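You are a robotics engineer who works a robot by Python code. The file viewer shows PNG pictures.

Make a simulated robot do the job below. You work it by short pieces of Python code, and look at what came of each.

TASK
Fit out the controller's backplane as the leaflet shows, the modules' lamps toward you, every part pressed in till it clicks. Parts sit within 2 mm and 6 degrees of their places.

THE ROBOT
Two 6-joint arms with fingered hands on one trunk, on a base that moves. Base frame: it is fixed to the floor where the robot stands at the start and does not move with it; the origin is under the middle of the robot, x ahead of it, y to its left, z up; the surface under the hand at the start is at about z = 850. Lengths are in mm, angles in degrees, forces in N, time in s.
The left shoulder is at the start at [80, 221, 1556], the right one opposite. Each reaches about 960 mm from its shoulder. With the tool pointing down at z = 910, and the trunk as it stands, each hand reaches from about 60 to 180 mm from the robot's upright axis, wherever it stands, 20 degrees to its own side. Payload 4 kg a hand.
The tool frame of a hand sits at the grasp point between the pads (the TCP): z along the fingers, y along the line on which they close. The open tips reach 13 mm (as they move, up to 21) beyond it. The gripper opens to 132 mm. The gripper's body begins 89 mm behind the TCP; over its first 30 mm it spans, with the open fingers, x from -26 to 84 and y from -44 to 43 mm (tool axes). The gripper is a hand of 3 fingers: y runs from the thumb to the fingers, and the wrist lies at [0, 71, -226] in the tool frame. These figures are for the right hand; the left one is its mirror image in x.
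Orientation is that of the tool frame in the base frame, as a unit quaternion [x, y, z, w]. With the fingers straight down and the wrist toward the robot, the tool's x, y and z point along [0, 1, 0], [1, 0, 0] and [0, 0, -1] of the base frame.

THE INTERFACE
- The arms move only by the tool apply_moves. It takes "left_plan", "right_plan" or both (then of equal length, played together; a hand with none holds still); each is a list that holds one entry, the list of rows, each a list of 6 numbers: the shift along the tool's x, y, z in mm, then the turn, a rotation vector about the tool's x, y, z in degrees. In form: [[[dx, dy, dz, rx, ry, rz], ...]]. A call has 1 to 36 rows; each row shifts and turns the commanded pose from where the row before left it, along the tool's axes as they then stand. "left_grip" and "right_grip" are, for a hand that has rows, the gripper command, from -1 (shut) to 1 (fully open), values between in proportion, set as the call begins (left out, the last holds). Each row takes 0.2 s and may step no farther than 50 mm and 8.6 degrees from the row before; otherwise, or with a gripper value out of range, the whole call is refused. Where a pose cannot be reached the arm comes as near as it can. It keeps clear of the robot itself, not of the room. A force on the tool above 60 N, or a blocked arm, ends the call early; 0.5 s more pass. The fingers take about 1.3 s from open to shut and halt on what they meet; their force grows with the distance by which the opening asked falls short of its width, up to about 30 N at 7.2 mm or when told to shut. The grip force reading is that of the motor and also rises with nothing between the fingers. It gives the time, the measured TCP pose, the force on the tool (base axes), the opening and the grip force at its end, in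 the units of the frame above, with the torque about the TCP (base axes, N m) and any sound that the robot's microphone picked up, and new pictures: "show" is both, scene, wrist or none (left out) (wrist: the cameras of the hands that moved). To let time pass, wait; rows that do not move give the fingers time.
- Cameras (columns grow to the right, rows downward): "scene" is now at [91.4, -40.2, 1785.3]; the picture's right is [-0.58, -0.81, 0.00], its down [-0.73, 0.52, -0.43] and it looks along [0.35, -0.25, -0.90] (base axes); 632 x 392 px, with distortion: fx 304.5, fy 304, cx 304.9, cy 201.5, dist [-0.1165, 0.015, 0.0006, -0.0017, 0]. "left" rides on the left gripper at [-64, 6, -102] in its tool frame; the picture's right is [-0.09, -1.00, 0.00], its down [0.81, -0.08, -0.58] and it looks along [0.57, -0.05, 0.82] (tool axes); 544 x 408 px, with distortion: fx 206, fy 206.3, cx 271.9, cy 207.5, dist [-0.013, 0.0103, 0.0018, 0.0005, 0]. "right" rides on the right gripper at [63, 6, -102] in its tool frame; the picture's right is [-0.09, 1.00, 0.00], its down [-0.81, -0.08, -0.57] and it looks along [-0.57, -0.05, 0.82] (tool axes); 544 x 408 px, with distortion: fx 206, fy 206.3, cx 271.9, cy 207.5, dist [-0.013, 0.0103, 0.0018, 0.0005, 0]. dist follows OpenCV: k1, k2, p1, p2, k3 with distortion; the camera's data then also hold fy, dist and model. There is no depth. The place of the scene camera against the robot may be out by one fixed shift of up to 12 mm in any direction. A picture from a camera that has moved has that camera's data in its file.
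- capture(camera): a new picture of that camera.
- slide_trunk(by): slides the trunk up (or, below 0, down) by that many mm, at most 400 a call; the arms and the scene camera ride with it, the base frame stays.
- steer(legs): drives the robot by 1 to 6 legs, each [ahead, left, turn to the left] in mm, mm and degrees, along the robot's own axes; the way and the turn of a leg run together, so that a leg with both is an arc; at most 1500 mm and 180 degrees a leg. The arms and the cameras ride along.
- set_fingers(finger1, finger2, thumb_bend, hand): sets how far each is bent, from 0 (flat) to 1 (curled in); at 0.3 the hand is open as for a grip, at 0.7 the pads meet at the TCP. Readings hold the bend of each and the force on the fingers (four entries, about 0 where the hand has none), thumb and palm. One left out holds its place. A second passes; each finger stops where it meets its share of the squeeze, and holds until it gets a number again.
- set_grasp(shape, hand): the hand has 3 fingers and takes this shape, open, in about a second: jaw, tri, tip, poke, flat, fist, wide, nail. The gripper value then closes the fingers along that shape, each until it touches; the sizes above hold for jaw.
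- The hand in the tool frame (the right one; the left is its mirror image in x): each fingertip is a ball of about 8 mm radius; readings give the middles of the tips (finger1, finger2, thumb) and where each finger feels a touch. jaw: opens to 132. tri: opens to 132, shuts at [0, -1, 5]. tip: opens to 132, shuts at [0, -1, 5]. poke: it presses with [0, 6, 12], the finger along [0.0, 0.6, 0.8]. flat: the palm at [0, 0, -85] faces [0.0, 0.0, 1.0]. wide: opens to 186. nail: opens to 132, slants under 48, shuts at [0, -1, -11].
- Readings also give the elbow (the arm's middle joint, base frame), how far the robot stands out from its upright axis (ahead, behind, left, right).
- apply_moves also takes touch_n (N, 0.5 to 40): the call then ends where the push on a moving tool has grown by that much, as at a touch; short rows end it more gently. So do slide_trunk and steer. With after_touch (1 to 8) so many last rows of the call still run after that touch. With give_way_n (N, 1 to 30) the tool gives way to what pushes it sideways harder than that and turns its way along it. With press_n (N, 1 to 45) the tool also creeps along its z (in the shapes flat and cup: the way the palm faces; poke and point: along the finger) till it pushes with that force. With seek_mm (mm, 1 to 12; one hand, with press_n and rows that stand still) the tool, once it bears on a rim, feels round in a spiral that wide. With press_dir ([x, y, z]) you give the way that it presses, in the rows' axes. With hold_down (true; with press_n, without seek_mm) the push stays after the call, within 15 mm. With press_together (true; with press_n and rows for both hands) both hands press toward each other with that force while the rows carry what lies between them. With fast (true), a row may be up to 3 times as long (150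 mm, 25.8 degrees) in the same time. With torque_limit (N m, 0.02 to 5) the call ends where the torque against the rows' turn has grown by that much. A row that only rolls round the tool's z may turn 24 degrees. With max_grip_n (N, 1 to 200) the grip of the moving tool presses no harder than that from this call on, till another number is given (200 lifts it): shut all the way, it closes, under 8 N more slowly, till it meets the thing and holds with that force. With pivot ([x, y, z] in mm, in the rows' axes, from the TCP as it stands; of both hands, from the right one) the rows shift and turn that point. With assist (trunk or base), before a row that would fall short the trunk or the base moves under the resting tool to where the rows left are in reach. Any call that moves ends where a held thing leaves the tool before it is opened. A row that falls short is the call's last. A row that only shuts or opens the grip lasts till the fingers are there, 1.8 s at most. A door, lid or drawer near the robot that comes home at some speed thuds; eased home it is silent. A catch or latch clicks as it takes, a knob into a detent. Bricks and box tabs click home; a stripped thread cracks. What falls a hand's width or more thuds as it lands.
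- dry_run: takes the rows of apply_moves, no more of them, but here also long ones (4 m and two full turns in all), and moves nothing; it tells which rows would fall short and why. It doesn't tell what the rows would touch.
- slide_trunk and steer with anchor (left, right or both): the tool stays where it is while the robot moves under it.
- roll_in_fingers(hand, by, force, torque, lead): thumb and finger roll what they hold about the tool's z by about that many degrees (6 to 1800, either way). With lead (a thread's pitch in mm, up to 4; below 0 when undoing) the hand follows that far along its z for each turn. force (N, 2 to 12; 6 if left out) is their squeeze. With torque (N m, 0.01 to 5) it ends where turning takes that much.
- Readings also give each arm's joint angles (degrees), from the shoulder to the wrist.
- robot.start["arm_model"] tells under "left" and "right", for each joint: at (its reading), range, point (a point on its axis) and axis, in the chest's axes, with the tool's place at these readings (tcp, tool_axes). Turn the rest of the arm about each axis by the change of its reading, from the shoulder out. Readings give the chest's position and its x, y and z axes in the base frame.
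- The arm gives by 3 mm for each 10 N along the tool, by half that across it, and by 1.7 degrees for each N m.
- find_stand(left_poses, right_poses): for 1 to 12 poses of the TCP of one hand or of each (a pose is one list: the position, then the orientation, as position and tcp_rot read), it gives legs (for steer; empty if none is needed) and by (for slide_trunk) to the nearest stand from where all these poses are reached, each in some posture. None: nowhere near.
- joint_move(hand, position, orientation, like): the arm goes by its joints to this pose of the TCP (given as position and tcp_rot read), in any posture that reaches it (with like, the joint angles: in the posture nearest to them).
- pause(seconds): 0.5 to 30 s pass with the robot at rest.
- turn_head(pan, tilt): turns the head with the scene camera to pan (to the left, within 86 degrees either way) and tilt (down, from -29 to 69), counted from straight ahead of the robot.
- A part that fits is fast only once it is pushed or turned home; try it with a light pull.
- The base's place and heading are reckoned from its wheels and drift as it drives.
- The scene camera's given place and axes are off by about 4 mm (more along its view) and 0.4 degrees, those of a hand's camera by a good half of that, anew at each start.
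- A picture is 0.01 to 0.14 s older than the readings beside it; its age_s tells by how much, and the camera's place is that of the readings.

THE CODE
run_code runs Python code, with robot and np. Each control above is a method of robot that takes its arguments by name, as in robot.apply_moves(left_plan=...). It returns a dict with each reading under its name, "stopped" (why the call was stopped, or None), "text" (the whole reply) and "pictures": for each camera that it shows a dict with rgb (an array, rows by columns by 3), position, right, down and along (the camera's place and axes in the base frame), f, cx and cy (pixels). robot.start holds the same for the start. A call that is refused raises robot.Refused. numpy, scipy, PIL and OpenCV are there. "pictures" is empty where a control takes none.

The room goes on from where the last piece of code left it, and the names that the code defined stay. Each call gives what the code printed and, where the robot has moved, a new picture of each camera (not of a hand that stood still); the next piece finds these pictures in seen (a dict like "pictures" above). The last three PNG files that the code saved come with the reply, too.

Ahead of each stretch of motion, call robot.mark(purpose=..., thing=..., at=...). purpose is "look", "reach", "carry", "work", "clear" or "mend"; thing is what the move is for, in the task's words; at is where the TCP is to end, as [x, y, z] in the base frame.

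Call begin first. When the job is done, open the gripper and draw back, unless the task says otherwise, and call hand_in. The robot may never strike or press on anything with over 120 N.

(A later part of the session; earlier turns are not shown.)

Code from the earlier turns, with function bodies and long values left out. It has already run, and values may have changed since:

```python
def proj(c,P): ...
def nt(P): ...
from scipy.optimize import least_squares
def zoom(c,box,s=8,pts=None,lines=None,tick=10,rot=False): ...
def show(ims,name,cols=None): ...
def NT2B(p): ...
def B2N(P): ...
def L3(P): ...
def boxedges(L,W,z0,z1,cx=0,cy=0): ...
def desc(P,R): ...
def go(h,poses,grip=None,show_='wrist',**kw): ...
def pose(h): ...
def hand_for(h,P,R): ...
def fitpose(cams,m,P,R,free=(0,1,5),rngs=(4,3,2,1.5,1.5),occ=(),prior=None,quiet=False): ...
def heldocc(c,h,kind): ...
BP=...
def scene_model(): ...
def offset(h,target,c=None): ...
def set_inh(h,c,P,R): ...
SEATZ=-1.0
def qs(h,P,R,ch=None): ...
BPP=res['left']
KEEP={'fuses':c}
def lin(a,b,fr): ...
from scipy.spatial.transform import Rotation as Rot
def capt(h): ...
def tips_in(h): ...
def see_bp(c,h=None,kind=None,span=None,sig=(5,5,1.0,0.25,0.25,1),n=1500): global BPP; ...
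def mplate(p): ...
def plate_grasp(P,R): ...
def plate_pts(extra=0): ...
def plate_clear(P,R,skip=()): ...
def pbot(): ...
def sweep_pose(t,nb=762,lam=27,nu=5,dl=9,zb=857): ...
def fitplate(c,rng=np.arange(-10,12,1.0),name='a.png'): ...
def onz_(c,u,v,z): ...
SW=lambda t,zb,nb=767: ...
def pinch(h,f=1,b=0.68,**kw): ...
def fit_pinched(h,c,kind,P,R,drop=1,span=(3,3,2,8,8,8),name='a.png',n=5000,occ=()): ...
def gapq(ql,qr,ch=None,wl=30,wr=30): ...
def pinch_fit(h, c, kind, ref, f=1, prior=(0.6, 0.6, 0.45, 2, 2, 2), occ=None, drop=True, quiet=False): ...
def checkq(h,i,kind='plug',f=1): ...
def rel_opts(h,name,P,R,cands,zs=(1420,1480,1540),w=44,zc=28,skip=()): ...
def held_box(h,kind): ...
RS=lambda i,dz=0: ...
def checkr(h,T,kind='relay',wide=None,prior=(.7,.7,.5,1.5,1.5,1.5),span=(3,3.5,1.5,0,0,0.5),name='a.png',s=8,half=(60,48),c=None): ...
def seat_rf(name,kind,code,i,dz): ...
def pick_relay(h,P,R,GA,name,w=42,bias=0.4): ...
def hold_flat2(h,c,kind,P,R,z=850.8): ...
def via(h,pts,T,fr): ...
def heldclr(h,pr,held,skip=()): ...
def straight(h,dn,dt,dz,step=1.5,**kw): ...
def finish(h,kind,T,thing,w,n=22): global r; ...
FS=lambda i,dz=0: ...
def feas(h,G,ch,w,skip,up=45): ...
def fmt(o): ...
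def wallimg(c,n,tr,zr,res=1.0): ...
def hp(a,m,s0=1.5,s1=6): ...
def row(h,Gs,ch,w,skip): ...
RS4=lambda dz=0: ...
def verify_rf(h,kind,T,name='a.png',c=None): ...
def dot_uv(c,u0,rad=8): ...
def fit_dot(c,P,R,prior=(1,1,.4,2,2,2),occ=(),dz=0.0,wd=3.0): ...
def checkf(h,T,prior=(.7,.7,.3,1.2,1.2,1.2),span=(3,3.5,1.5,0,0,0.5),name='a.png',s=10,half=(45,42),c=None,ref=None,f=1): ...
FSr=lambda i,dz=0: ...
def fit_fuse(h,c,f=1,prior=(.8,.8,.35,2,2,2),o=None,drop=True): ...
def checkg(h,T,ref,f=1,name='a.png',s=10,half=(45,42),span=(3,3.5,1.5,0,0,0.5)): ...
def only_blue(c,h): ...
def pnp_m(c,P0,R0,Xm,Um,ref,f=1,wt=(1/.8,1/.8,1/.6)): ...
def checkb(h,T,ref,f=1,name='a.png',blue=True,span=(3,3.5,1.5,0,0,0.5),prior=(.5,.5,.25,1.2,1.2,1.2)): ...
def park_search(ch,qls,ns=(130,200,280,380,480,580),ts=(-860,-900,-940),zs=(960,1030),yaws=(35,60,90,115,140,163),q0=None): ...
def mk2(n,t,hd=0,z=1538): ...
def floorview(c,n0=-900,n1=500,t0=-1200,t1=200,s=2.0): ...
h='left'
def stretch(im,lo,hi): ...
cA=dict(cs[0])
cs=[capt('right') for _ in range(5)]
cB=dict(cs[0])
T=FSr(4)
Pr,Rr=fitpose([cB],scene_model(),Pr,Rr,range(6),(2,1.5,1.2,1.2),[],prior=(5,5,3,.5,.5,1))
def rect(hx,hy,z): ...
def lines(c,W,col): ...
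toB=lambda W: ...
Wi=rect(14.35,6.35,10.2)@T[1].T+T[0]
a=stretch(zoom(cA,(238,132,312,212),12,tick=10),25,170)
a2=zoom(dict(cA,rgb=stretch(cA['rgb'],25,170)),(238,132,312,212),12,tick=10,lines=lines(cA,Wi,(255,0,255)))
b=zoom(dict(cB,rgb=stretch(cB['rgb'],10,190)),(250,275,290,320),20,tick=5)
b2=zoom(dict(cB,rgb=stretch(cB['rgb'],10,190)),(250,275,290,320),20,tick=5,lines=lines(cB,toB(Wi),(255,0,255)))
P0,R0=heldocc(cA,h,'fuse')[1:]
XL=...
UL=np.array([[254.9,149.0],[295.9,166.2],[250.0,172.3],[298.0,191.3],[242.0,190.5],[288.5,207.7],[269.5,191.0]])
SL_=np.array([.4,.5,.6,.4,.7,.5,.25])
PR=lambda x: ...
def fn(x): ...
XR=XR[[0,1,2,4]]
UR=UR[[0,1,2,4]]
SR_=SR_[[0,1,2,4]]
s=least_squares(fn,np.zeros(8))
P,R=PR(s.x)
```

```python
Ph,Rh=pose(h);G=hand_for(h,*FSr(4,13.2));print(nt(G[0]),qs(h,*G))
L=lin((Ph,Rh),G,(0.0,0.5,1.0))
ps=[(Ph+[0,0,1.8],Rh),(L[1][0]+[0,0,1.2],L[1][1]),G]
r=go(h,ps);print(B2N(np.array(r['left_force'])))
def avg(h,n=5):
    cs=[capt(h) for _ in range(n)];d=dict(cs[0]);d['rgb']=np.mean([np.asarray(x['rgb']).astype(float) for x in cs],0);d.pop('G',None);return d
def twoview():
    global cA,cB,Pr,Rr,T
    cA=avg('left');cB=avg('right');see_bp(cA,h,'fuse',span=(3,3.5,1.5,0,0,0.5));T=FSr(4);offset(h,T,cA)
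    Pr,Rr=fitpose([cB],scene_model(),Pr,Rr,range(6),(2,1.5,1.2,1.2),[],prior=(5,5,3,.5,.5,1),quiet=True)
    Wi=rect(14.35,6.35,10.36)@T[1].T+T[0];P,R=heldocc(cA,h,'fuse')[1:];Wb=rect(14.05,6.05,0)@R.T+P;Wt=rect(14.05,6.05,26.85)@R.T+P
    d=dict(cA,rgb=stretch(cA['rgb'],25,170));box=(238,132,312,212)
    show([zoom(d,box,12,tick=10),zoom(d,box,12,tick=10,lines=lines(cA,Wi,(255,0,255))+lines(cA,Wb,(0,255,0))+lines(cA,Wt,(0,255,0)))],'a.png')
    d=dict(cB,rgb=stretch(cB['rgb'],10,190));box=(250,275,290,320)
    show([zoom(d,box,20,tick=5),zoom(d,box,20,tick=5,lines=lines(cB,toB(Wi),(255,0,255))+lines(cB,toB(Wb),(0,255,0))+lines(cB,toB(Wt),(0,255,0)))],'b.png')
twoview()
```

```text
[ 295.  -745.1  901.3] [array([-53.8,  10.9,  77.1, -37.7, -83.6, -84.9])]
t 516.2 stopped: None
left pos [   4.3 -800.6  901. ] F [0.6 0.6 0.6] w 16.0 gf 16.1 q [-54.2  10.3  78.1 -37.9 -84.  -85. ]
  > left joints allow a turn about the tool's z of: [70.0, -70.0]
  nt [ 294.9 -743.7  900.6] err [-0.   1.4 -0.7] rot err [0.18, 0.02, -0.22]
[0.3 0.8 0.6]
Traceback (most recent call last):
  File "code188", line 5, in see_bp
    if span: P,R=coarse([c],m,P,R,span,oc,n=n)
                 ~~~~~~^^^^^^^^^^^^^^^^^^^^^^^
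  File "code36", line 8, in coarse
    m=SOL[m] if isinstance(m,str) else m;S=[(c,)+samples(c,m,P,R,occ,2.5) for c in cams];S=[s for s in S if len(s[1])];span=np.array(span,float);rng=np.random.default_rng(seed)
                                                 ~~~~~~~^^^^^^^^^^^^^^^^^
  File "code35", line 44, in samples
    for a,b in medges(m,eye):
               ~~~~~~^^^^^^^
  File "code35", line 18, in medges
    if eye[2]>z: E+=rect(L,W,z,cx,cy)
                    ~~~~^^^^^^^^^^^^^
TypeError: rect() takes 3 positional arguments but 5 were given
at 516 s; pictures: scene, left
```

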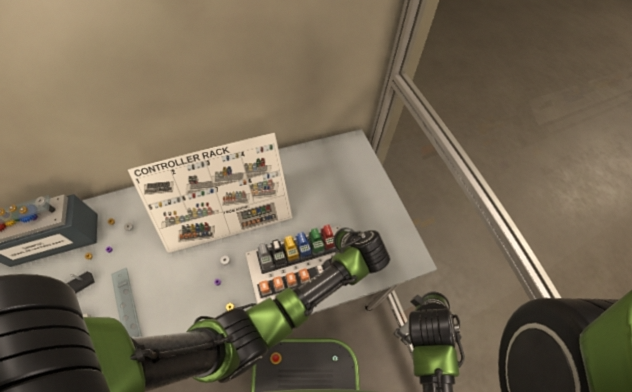

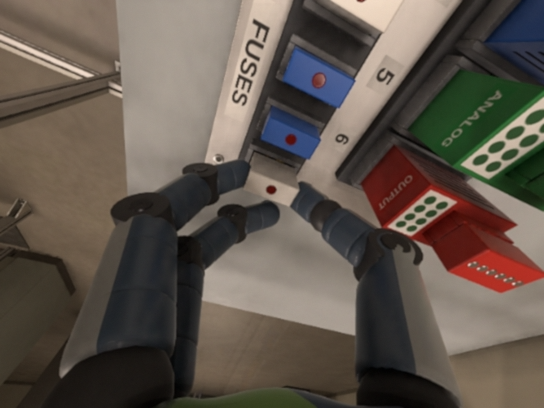

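```python
def rect(L,W,z,cx=0,cy=0): return boxedges(L,W,z,z,cx,cy)[:4]
def quad(hx,hy,z): return np.array([[hx,hy,z],[hx,-hy,z],[-hx,-hy,z],[-hx,hy,z]])
def twoview(fresh=True):
    global cA,cB,Pr,Rr,T
    if fresh:
        cA=avg('left');cB=avg('right');see_bp(cA,h,'fuse',span=(3,3.5,1.5,0,0,0.5))
        Pr,Rr=fitpose([cB],scene_model(),Pr,Rr,range(6),(2,1.5,1.2,1.2),[],prior=(5,5,3,.5,.5,1),quiet=True)
    T=FSr(4);offset(h,T,cA)
    Wi=quad(14.35,6.35,10.36)@T[1].T+T[0];P,R=heldocc(cA,h,'fuse')[1:];Wb=quad(14.05,6.05,0)@R.T+P;Wt=quad(14.05,6.05,26.85)@R.T+P
    d=dict(cA,rgb=stretch(cA['rgb'],25,170));box=(238,132,312,212)
    show([zoom(d,box,12,tick=10),zoom(d,box,12,tick=10,lines=lines(cA,Wi,(255,0,255))+lines(cA,Wb,(0,255,0))+lines(cA,Wt,(0,255,0)))],'a.png')
    d=dict(cB,rgb=stretch(cB['rgb'],10,190));box=(250,275,290,320)
    show([zoom(d,box,20,tick=5),zoom(d,box,20,tick=5,lines=lines(cB,toB(Wi),(255,0,255))+lines(cB,toB(Wb),(0,255,0))+lines(cB,toB(Wt),(0,255,0)))],'b.png')
twoview()
```

```text
fit d [-0.06, 0.19, -0.03, 0.19, 0.19, 0.02] sd [0.08, 0.08, 0.13, 0.07, 0.08, 0.04] n 2238 med|res| 0.15
  bp nt [377.57, -610.2, 851.36] yaw -0.0 tilt(n,t) [0.2, -0.2]
  part - seat: d [-0.42, -1.68, 11.85] rot [-0.01, 0.04, -0.21]
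at 516 s; pictures: a.png, b.png
```

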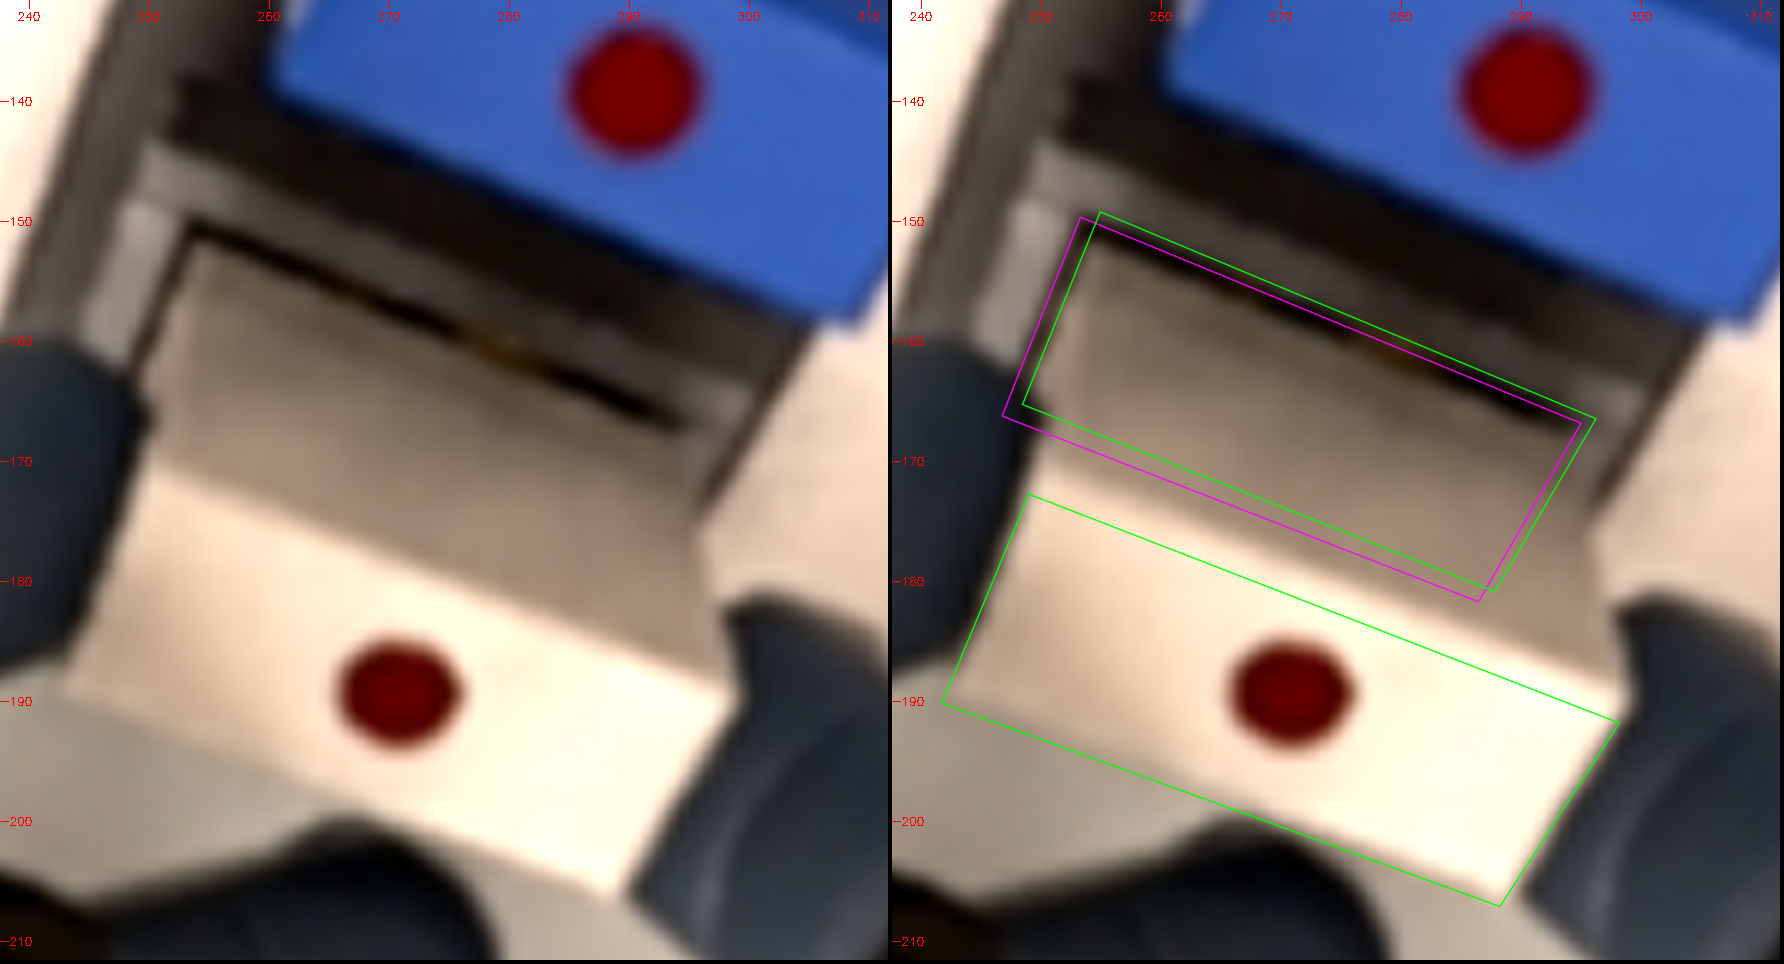

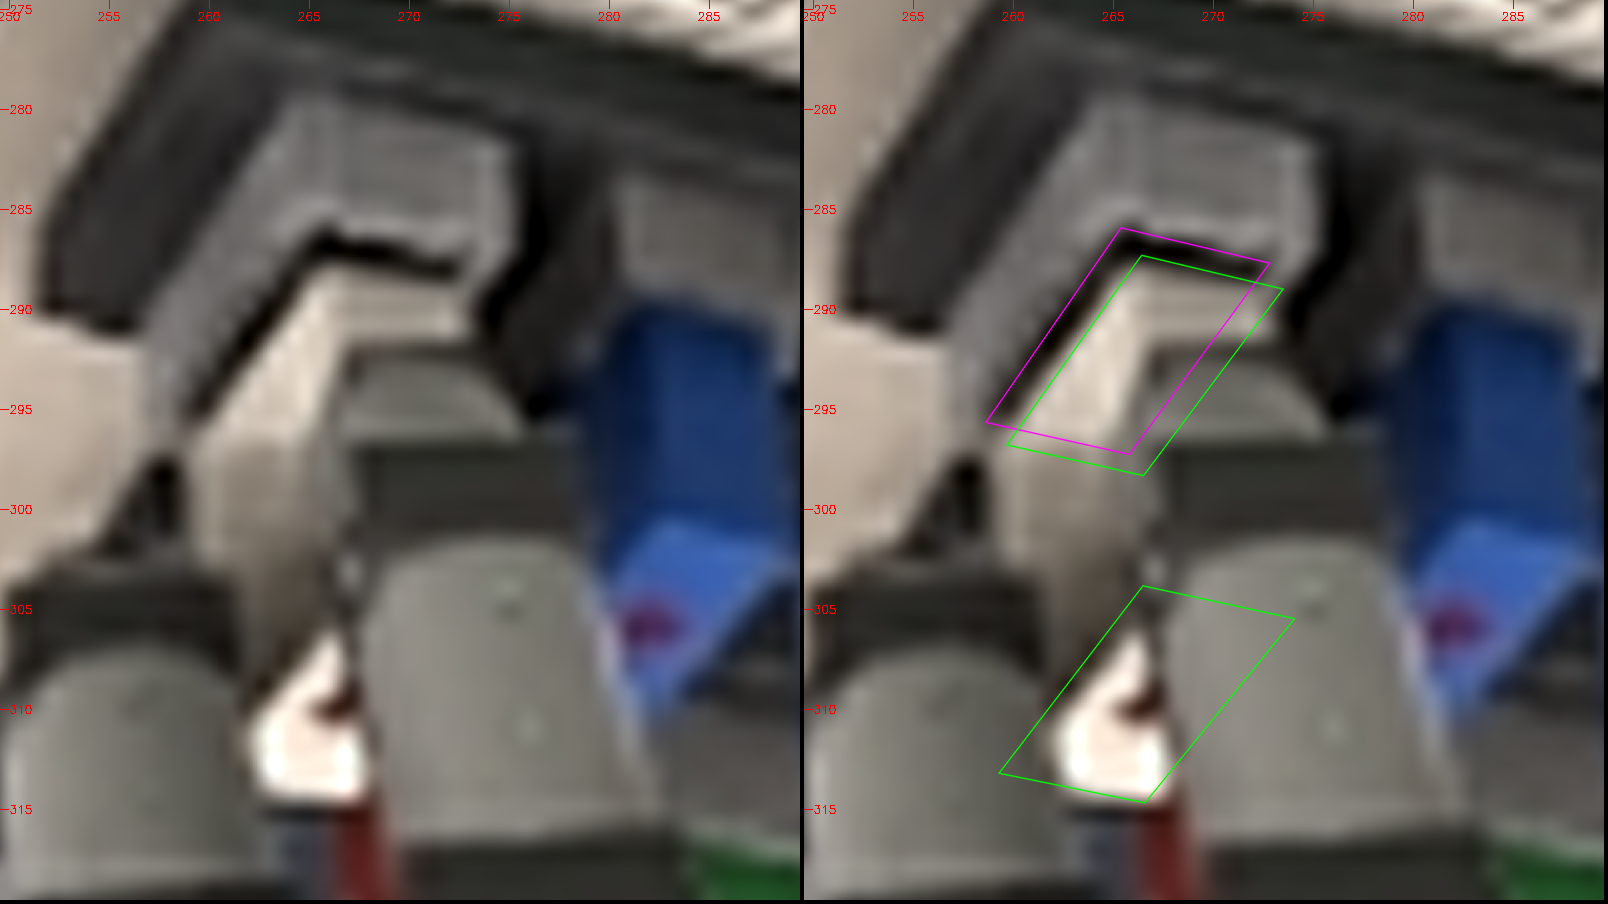

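```python
P0,R0=heldocc(cA,h,'fuse')[1:]
UL=np.array([[254.0,151.7],[294.6,168.6],[249.8,170.3],[299.0,190.0],[242.8,189.0],[289.0,206.7],[270.8,189.2]]);SL_=np.array([.35,.45,.6,.4,.6,.5,.25])
UR=np.array([[265.7,287.7],[273.0,289.3],[258.7,297.0],[266.2,309.7]]);SR_=np.array([.35,.4,.5,.4])
s=least_squares(fn,np.zeros(8));P,R=PR(s.x);print(s.x.round(2),s.fun.round(1));print('sd',np.sqrt(np.diag(np.linalg.inv(s.jac.T@s.jac))).round(2))
set_inh(h,cA,P,R);tips_in(h)
print(((quad(14.05,6.05,0)@R.T+P-T[0])@T[1]).round(2));twoview(False)
```

```text
[ 0.1  1.9  0.2  6.5 -0.3 -0.8  0.   0.1] [-0.  -1.2  0.1 -0.   0.8 -0.1  0.5 -0.3 -0.9  0.2  0.  -0.1 -0.1  1.2 -0.7 -0.  -1.4 -1.6 -0.4  0.1  2.5  0.1  0.   0.7]
sd [0.2 0.2 0.3 0.5 0.4 0.5 0.2 0.2]
  inh [-7.9  1.6 22.6]
  tips in part [[20.3, 1.8, 17.2], [-5.0, 18.6, 23.2], [-20.3, 2.0, 18.5]] touch [[13.4, 2.6, 17.5], None, [-13.7, 1.9, 19.1]] [14.6, 0.0, 0.0, 0.1, 14.5, 0.0]
[[ 13.8   6.   12.8]
 [ 13.6  -6.1  11.5]
 [-14.5  -5.6  11.3]
 [-14.3   6.4  12.7]]
  part - seat: d [-0.35, 0.19, 12.08] rot [6.44, -0.32, -0.97]
at 516 s; pictures: a.png, b.png
```

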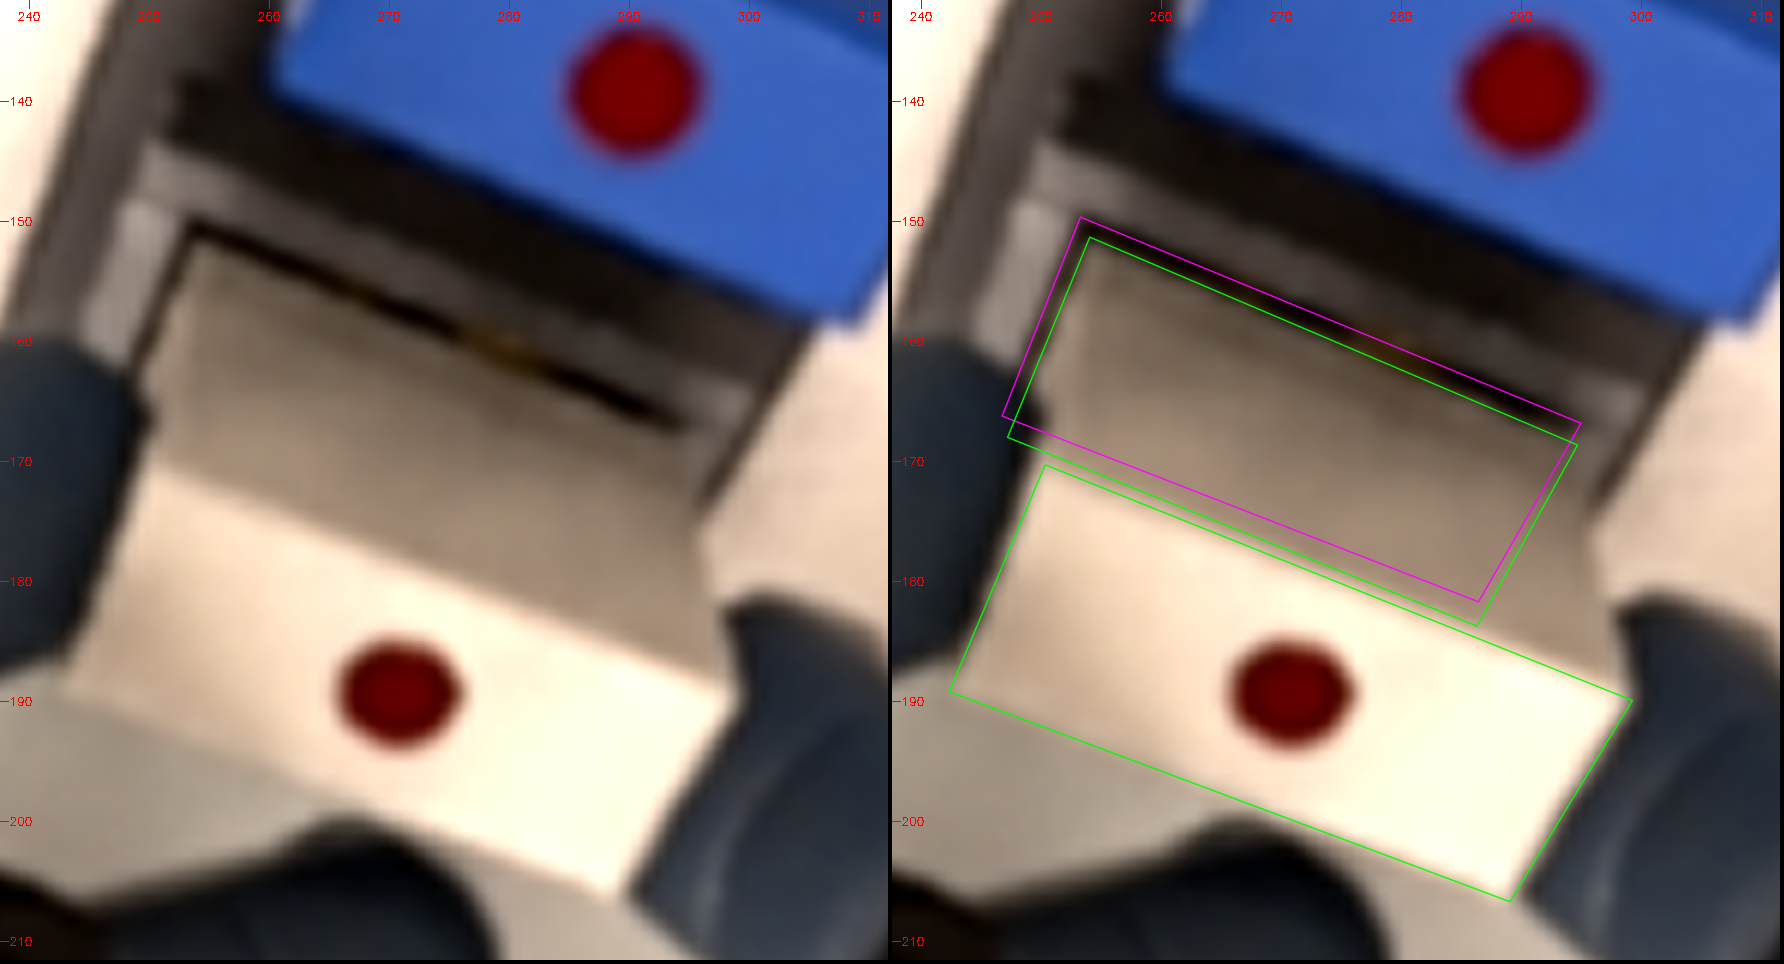

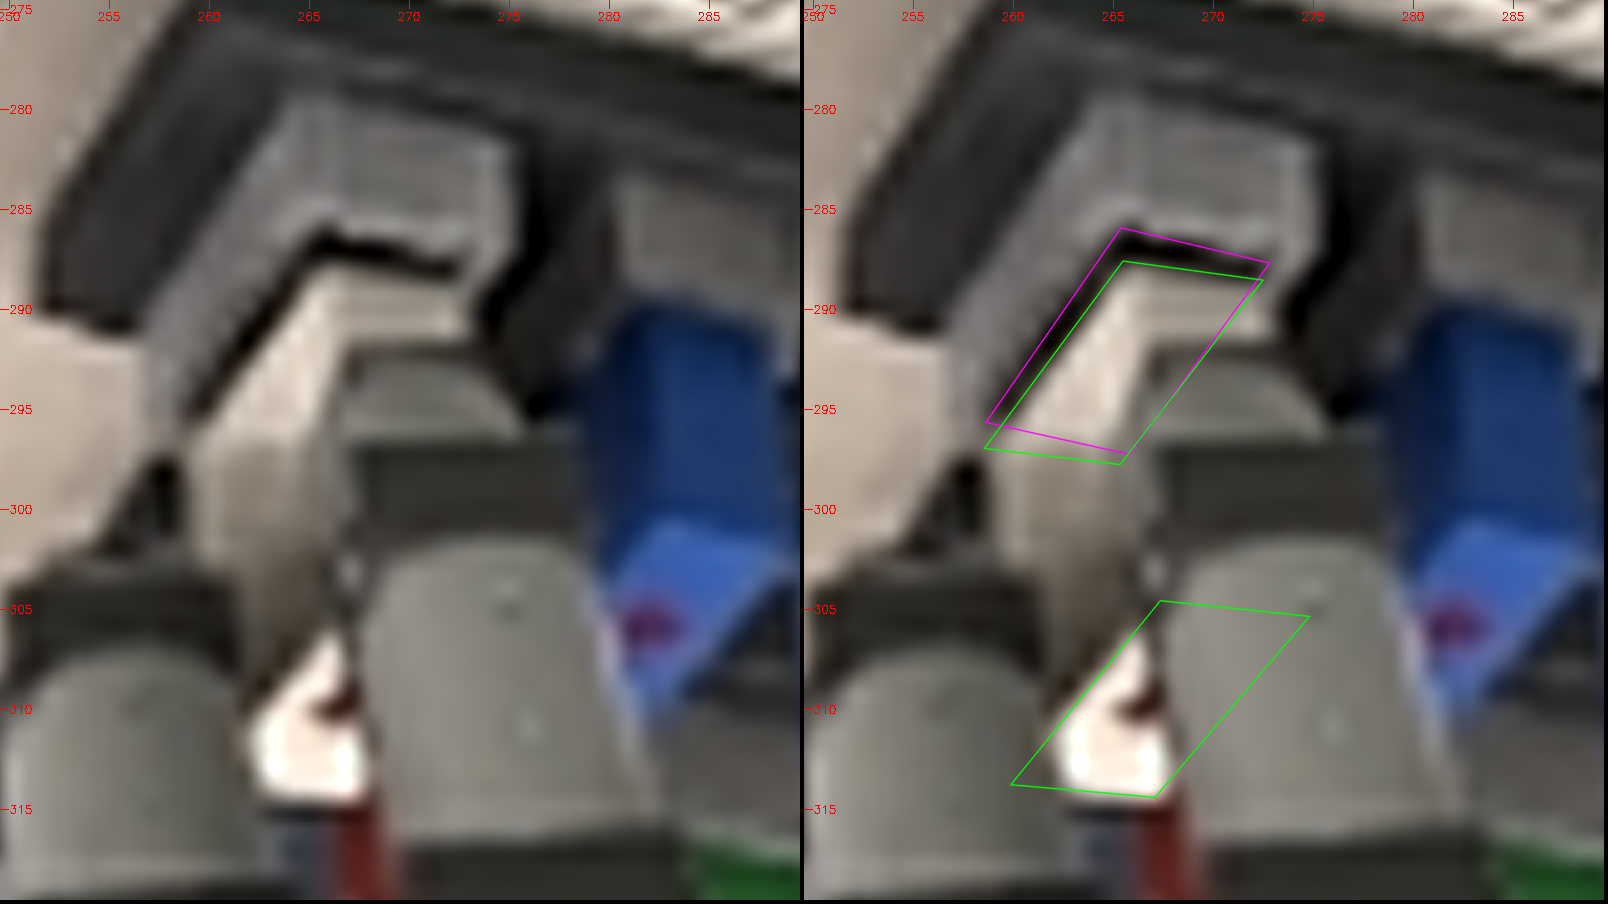

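```python
Pp,Rp=heldocc(cA,h,'fuse')[1:];T=FSr(4)
def part_at(dx,dy,z,f):
    R=lin((Pp,Rp),(Pp,T[1]),(f,))[0][1];return hand_for(h,T[0]+T[1]@np.array([dx,dy,z]),R)
off=pose(h)[0]-cA['tcp'][0];print(off)
ps=[part_at(*a) for a in ((-0.1,0.25,11.1,0),(0,0.2,10.2,0),(0,-0.2,9.2,0.05),(0,-0.3,8.0,0.25),(0,-0.2,7.0,0.5),(0,-0.1,6.0,0.75),(0,0,5.0,0.95))]
ps=[(p+off,R_) for p,R_ in ps]
print([B2N(p-pose(h)[0]).round(1).tolist() for p,_ in ps])
robot.mark(purpose='carry',thing='white fuse',at=L3(ps[-1][0]))
r=go(h,ps,touch_n=5);print(B2N(np.array(r['left_force'])),r['left_finger forces'])
twoview()
```

```text
[0. 0. 0.]
[[-0.2, -0.1, -1.0], [-0.4, -0.0, -1.9], [-0.4, 0.3, -2.9], [-0.4, -0.1, -4.2], [-0.4, -0.9, -5.4], [-0.4, -1.6, -6.5], [-0.4, -2.2, -7.7]]
t 518.6 stopped: stopped in row 7 (left hand): the force on the tool changed by as much as was asked; the commanded pose now lies on the row's line, as far along as the tool got
left pos [   3.9 -802.6  894.3] F [-1.9  0.4  2.8] w 16.0 gf 17.0 q [-55.3  14.5  71.3 -39.7 -87.3 -85. ]
  > left joints allow a turn about the tool's z of: [70.0, -70.0]
  > stopped in row 7 (left hand): the force on the tool changed by as much as was asked; the commanded pose now lies on the row's line, as far along as the tool got
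  nt [ 295.4 -746.2  894.7] err [ 0.9 -0.2  1.8] rot err [-0.64, 0.06, 0.07]
[-1.9 -0.3  2.8] [15.4, 0.1, 0.1, 0.1, 14.2, 0.1]
fit d [0.01, -0.12, -0.42, -0.11, 0.22, -0.05] sd [0.07, 0.06, 0.12, 0.06, 0.08, 0.03] n 2280 med|res| 0.12
  bp nt [378.03, -609.63, 850.78] yaw 0.0 tilt(n,t) [0.2, 0.1]
  part - seat: d [-0.29, 1.11, 6.55] rot [0.66, -0.05, -0.03]
at 519 s; pictures: scene, left, a.png, b.png
```

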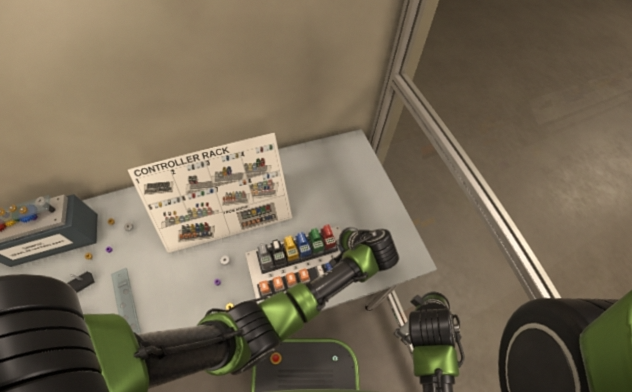

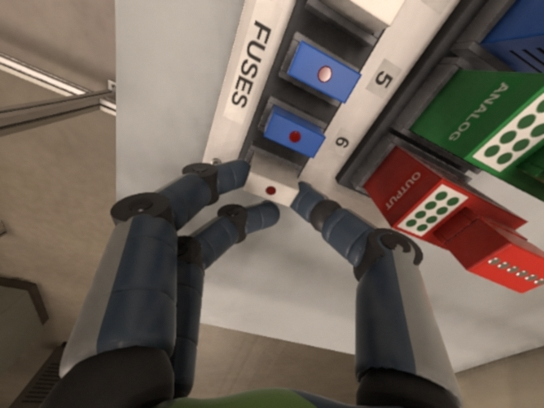

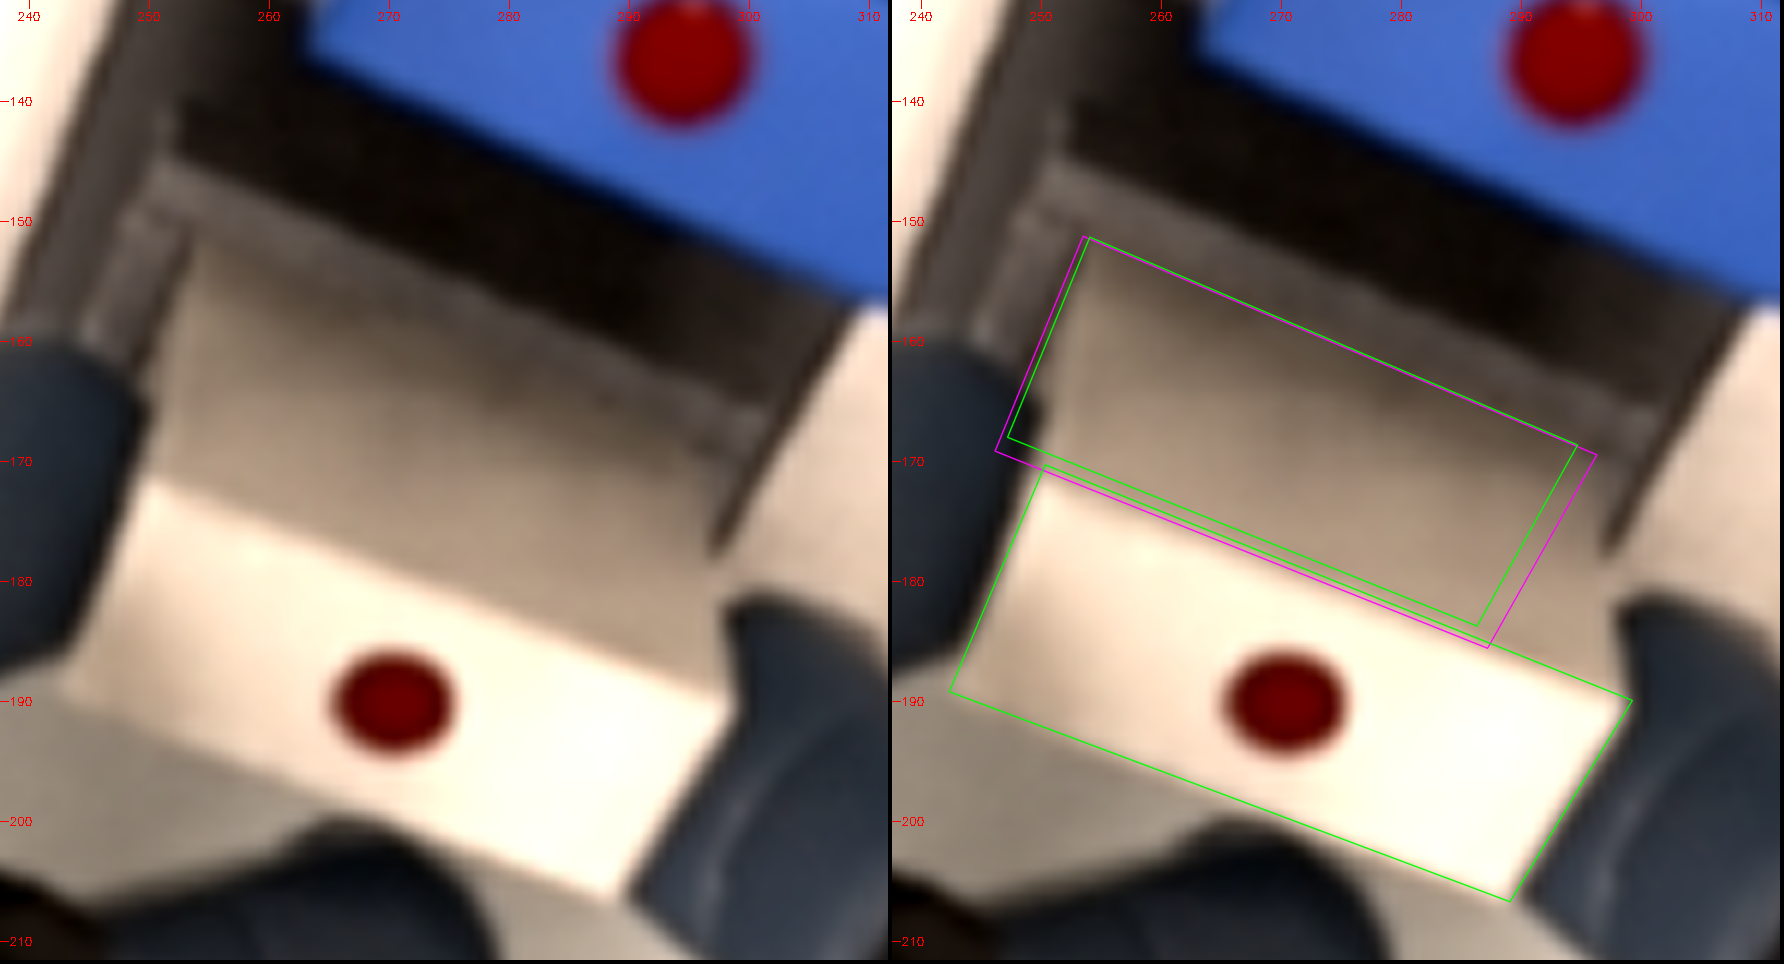

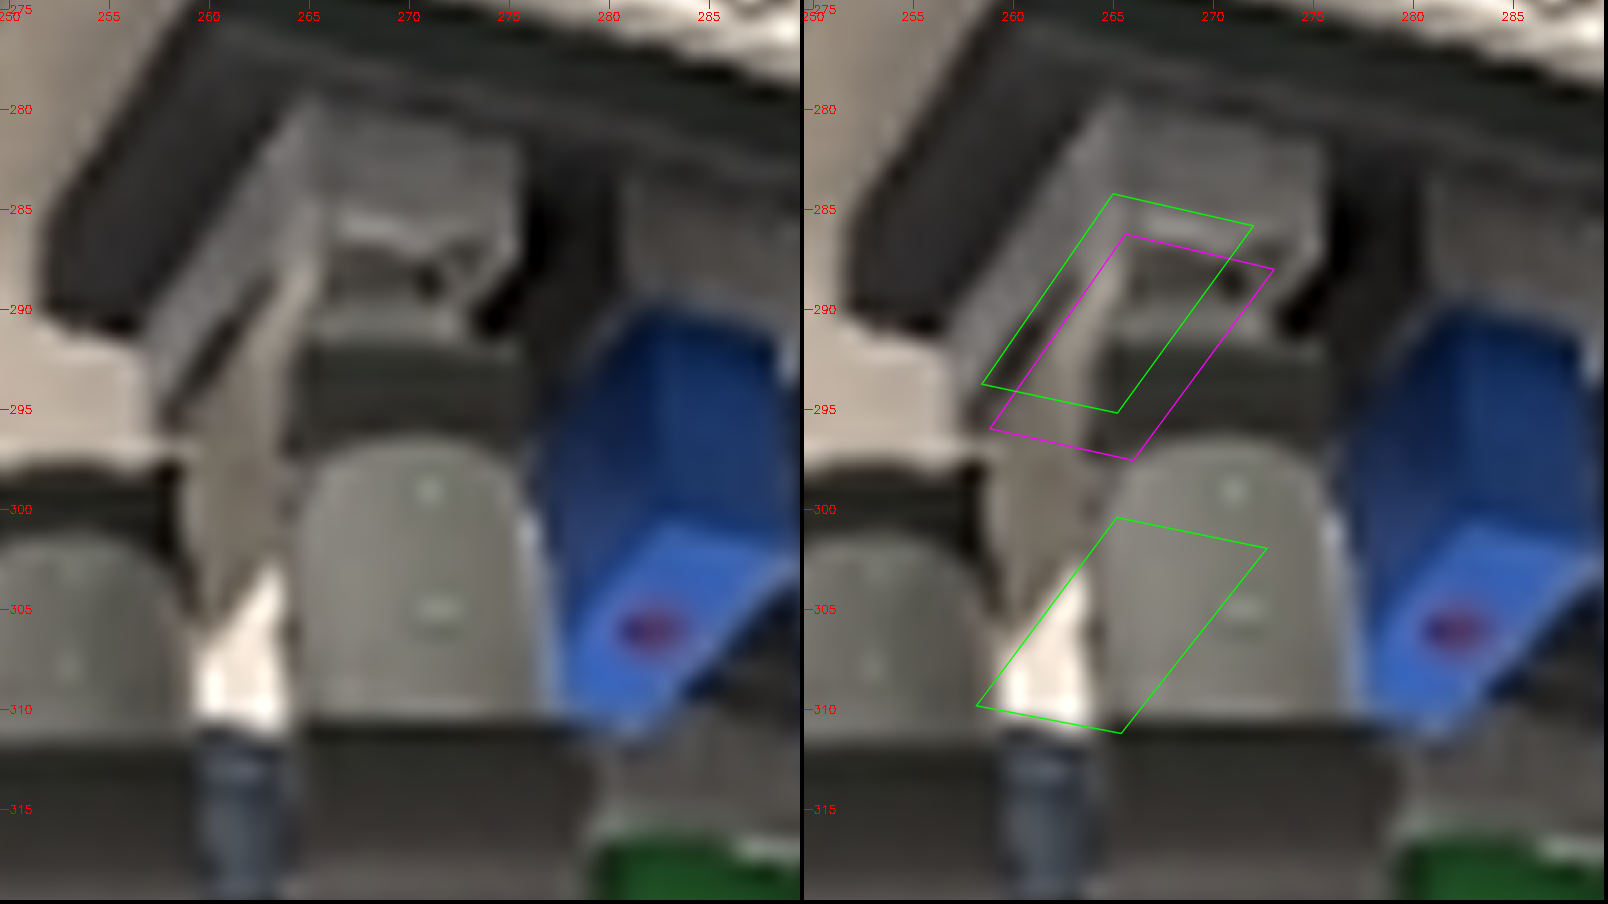

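```python
ok=finish(h,'fuse',lambda:FSr(4),'white fuse',36,n=20)
```

```text
t 520.7 stopped: None
left pos [   5.3 -802.9  888. ] F [ 4.2  2.4 18.9] w 18.1 gf 25.3 q [-54.9  14.4  70.2 -39.2 -85.5 -84.1]
  > left joints allow a turn about the tool's z of: [70.0, -270.0]
  > heard: snap
  moved [ 0.   0.3 -6.6] T [0.25, 0.34, -0.07] [('left_mean force', [1.01, 1.19, 12.98]), ('right_mean force', [0.0, -0.02, -0.28])]
True [38.8, 0.0, 0.0, 0.1, 25.1, 0.0] [[-12.7, 21.3, 5.3], [12.3, -0.9, -2.0], [0.2, -15.5, 3.4]]
t 521.7 stopped: None
left pos [   5.6 -802.7  887.9] F [ 2.9 -1.2  2.9] w 16.4 gf 19.6 q [-55.   13.8  71.3 -39.4 -85.8 -84.3]
  > left joints allow a turn about the tool's z of: [70.0, -80.0]
  nt [ 296.8 -745.8  887.9] err [ 0.7 -0.7 -8. ] rot err [-0.1, -0.1, -0.09]
  F nt [ 3.1 -0.1  2.9]
t 523.4 stopped: None
left pos [   3.8 -802.4  887.5] F [ 0.   0.7 -0.1] w 36.5 gf 0.1 q [-55.1  13.8  71.1 -39.5 -85.7 -84. ]
  > left joints allow a turn about the tool's z of: [70.0, -80.0]
  tips [[-12.0, 27.3, 4.4], [11.9, 25.1, 5.8], [-0.7, -26.4, 4.6]] ff [0.0, 0.0, 0.0, 0.1, 0.1, 0.1] T [0.02, 0.0, 0.02] nt [ 294.9 -745.7  888.3]
fit d [-0.01, 0.15, 0.32, 0.2, -0.08, 0.04] sd [0.08, 0.06, 0.12, 0.06, 0.11, 0.03] n 2298 med|res| 0.17
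  bp nt [377.85, -610.5, 850.6] yaw -0.1 tilt(n,t) [-0.1, -0.2]
fit d [0.17, 0.02, 0.56, -0.03, 0.21, -0.03] sd [0.23, 0.3, 0.87, 0.6, 0.54, 0.59] n 86 med|res| 0.00
  against seat [0.2 0.  0.6] [-0.   0.2 -0. ]
at 523 s; pictures: scene, left, a.png
```

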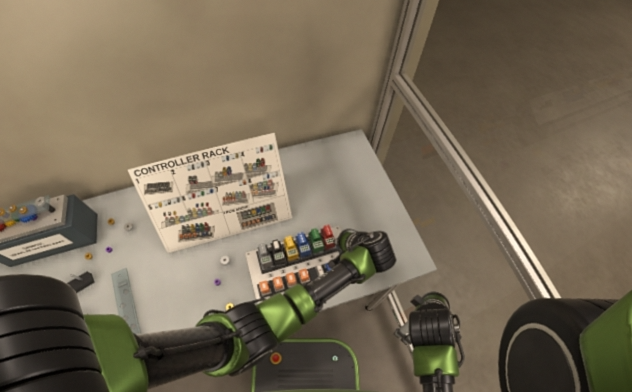

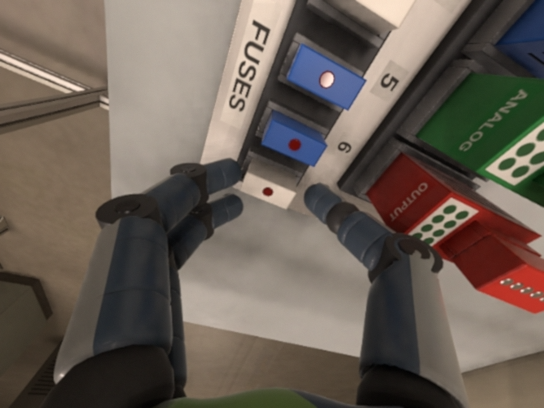

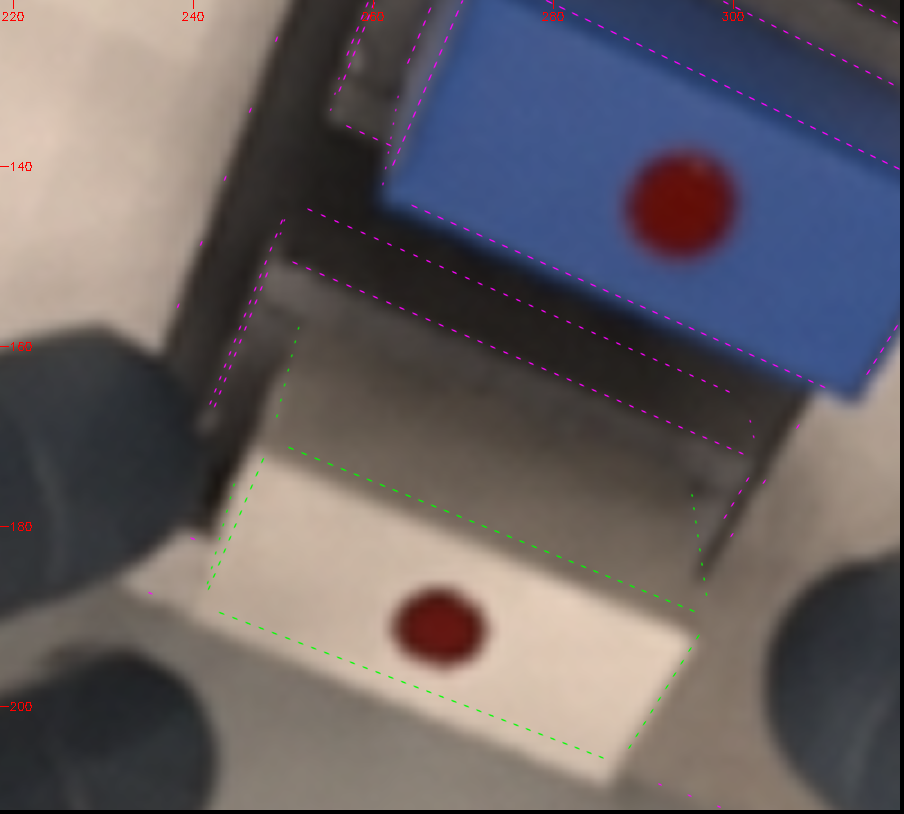

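```python
seat_rf('f4','fuse','f',4,SEATZ+1.2);KEEP['aud12']=(avg('left'),BPP,None)
Ph,Rh=pose(h)
robot.mark(purpose='clear',thing='white fuse',at=L3(Ph+[0,0,45]))
r=go(h,[(Ph+[0,0,15],Rh),(Ph+NT2B(np.array([-2,0,42.])),Rh)])
cA=avg('left');cB=avg('right');KEEP['aud13']=(cA,BPP,None);KEEP['aud14']=(cB,(Pr,Rr),None)
show([zoom(dict(cB,rgb=stretch(cB['rgb'],10,230)),(245,265,395,345),12,tick=10)],'b.png')
```

```text
t 524.4 stopped: None
left pos [   1.  -801.7  928.8] F [-0.9 -0.7 -0.4] w 36.6 gf 0.1 q [-55.5  12.9  79.2 -39.4 -91.5 -88.3]
  > left joints allow a turn about the tool's z of: [70.0, -40.0]
  nt [ 292.6 -746.9  929.1] err [-0.2 -1.3 -1.2] rot err [-0.02, -0.13, 0.03]
at 524 s; pictures: scene, left, b.png
```

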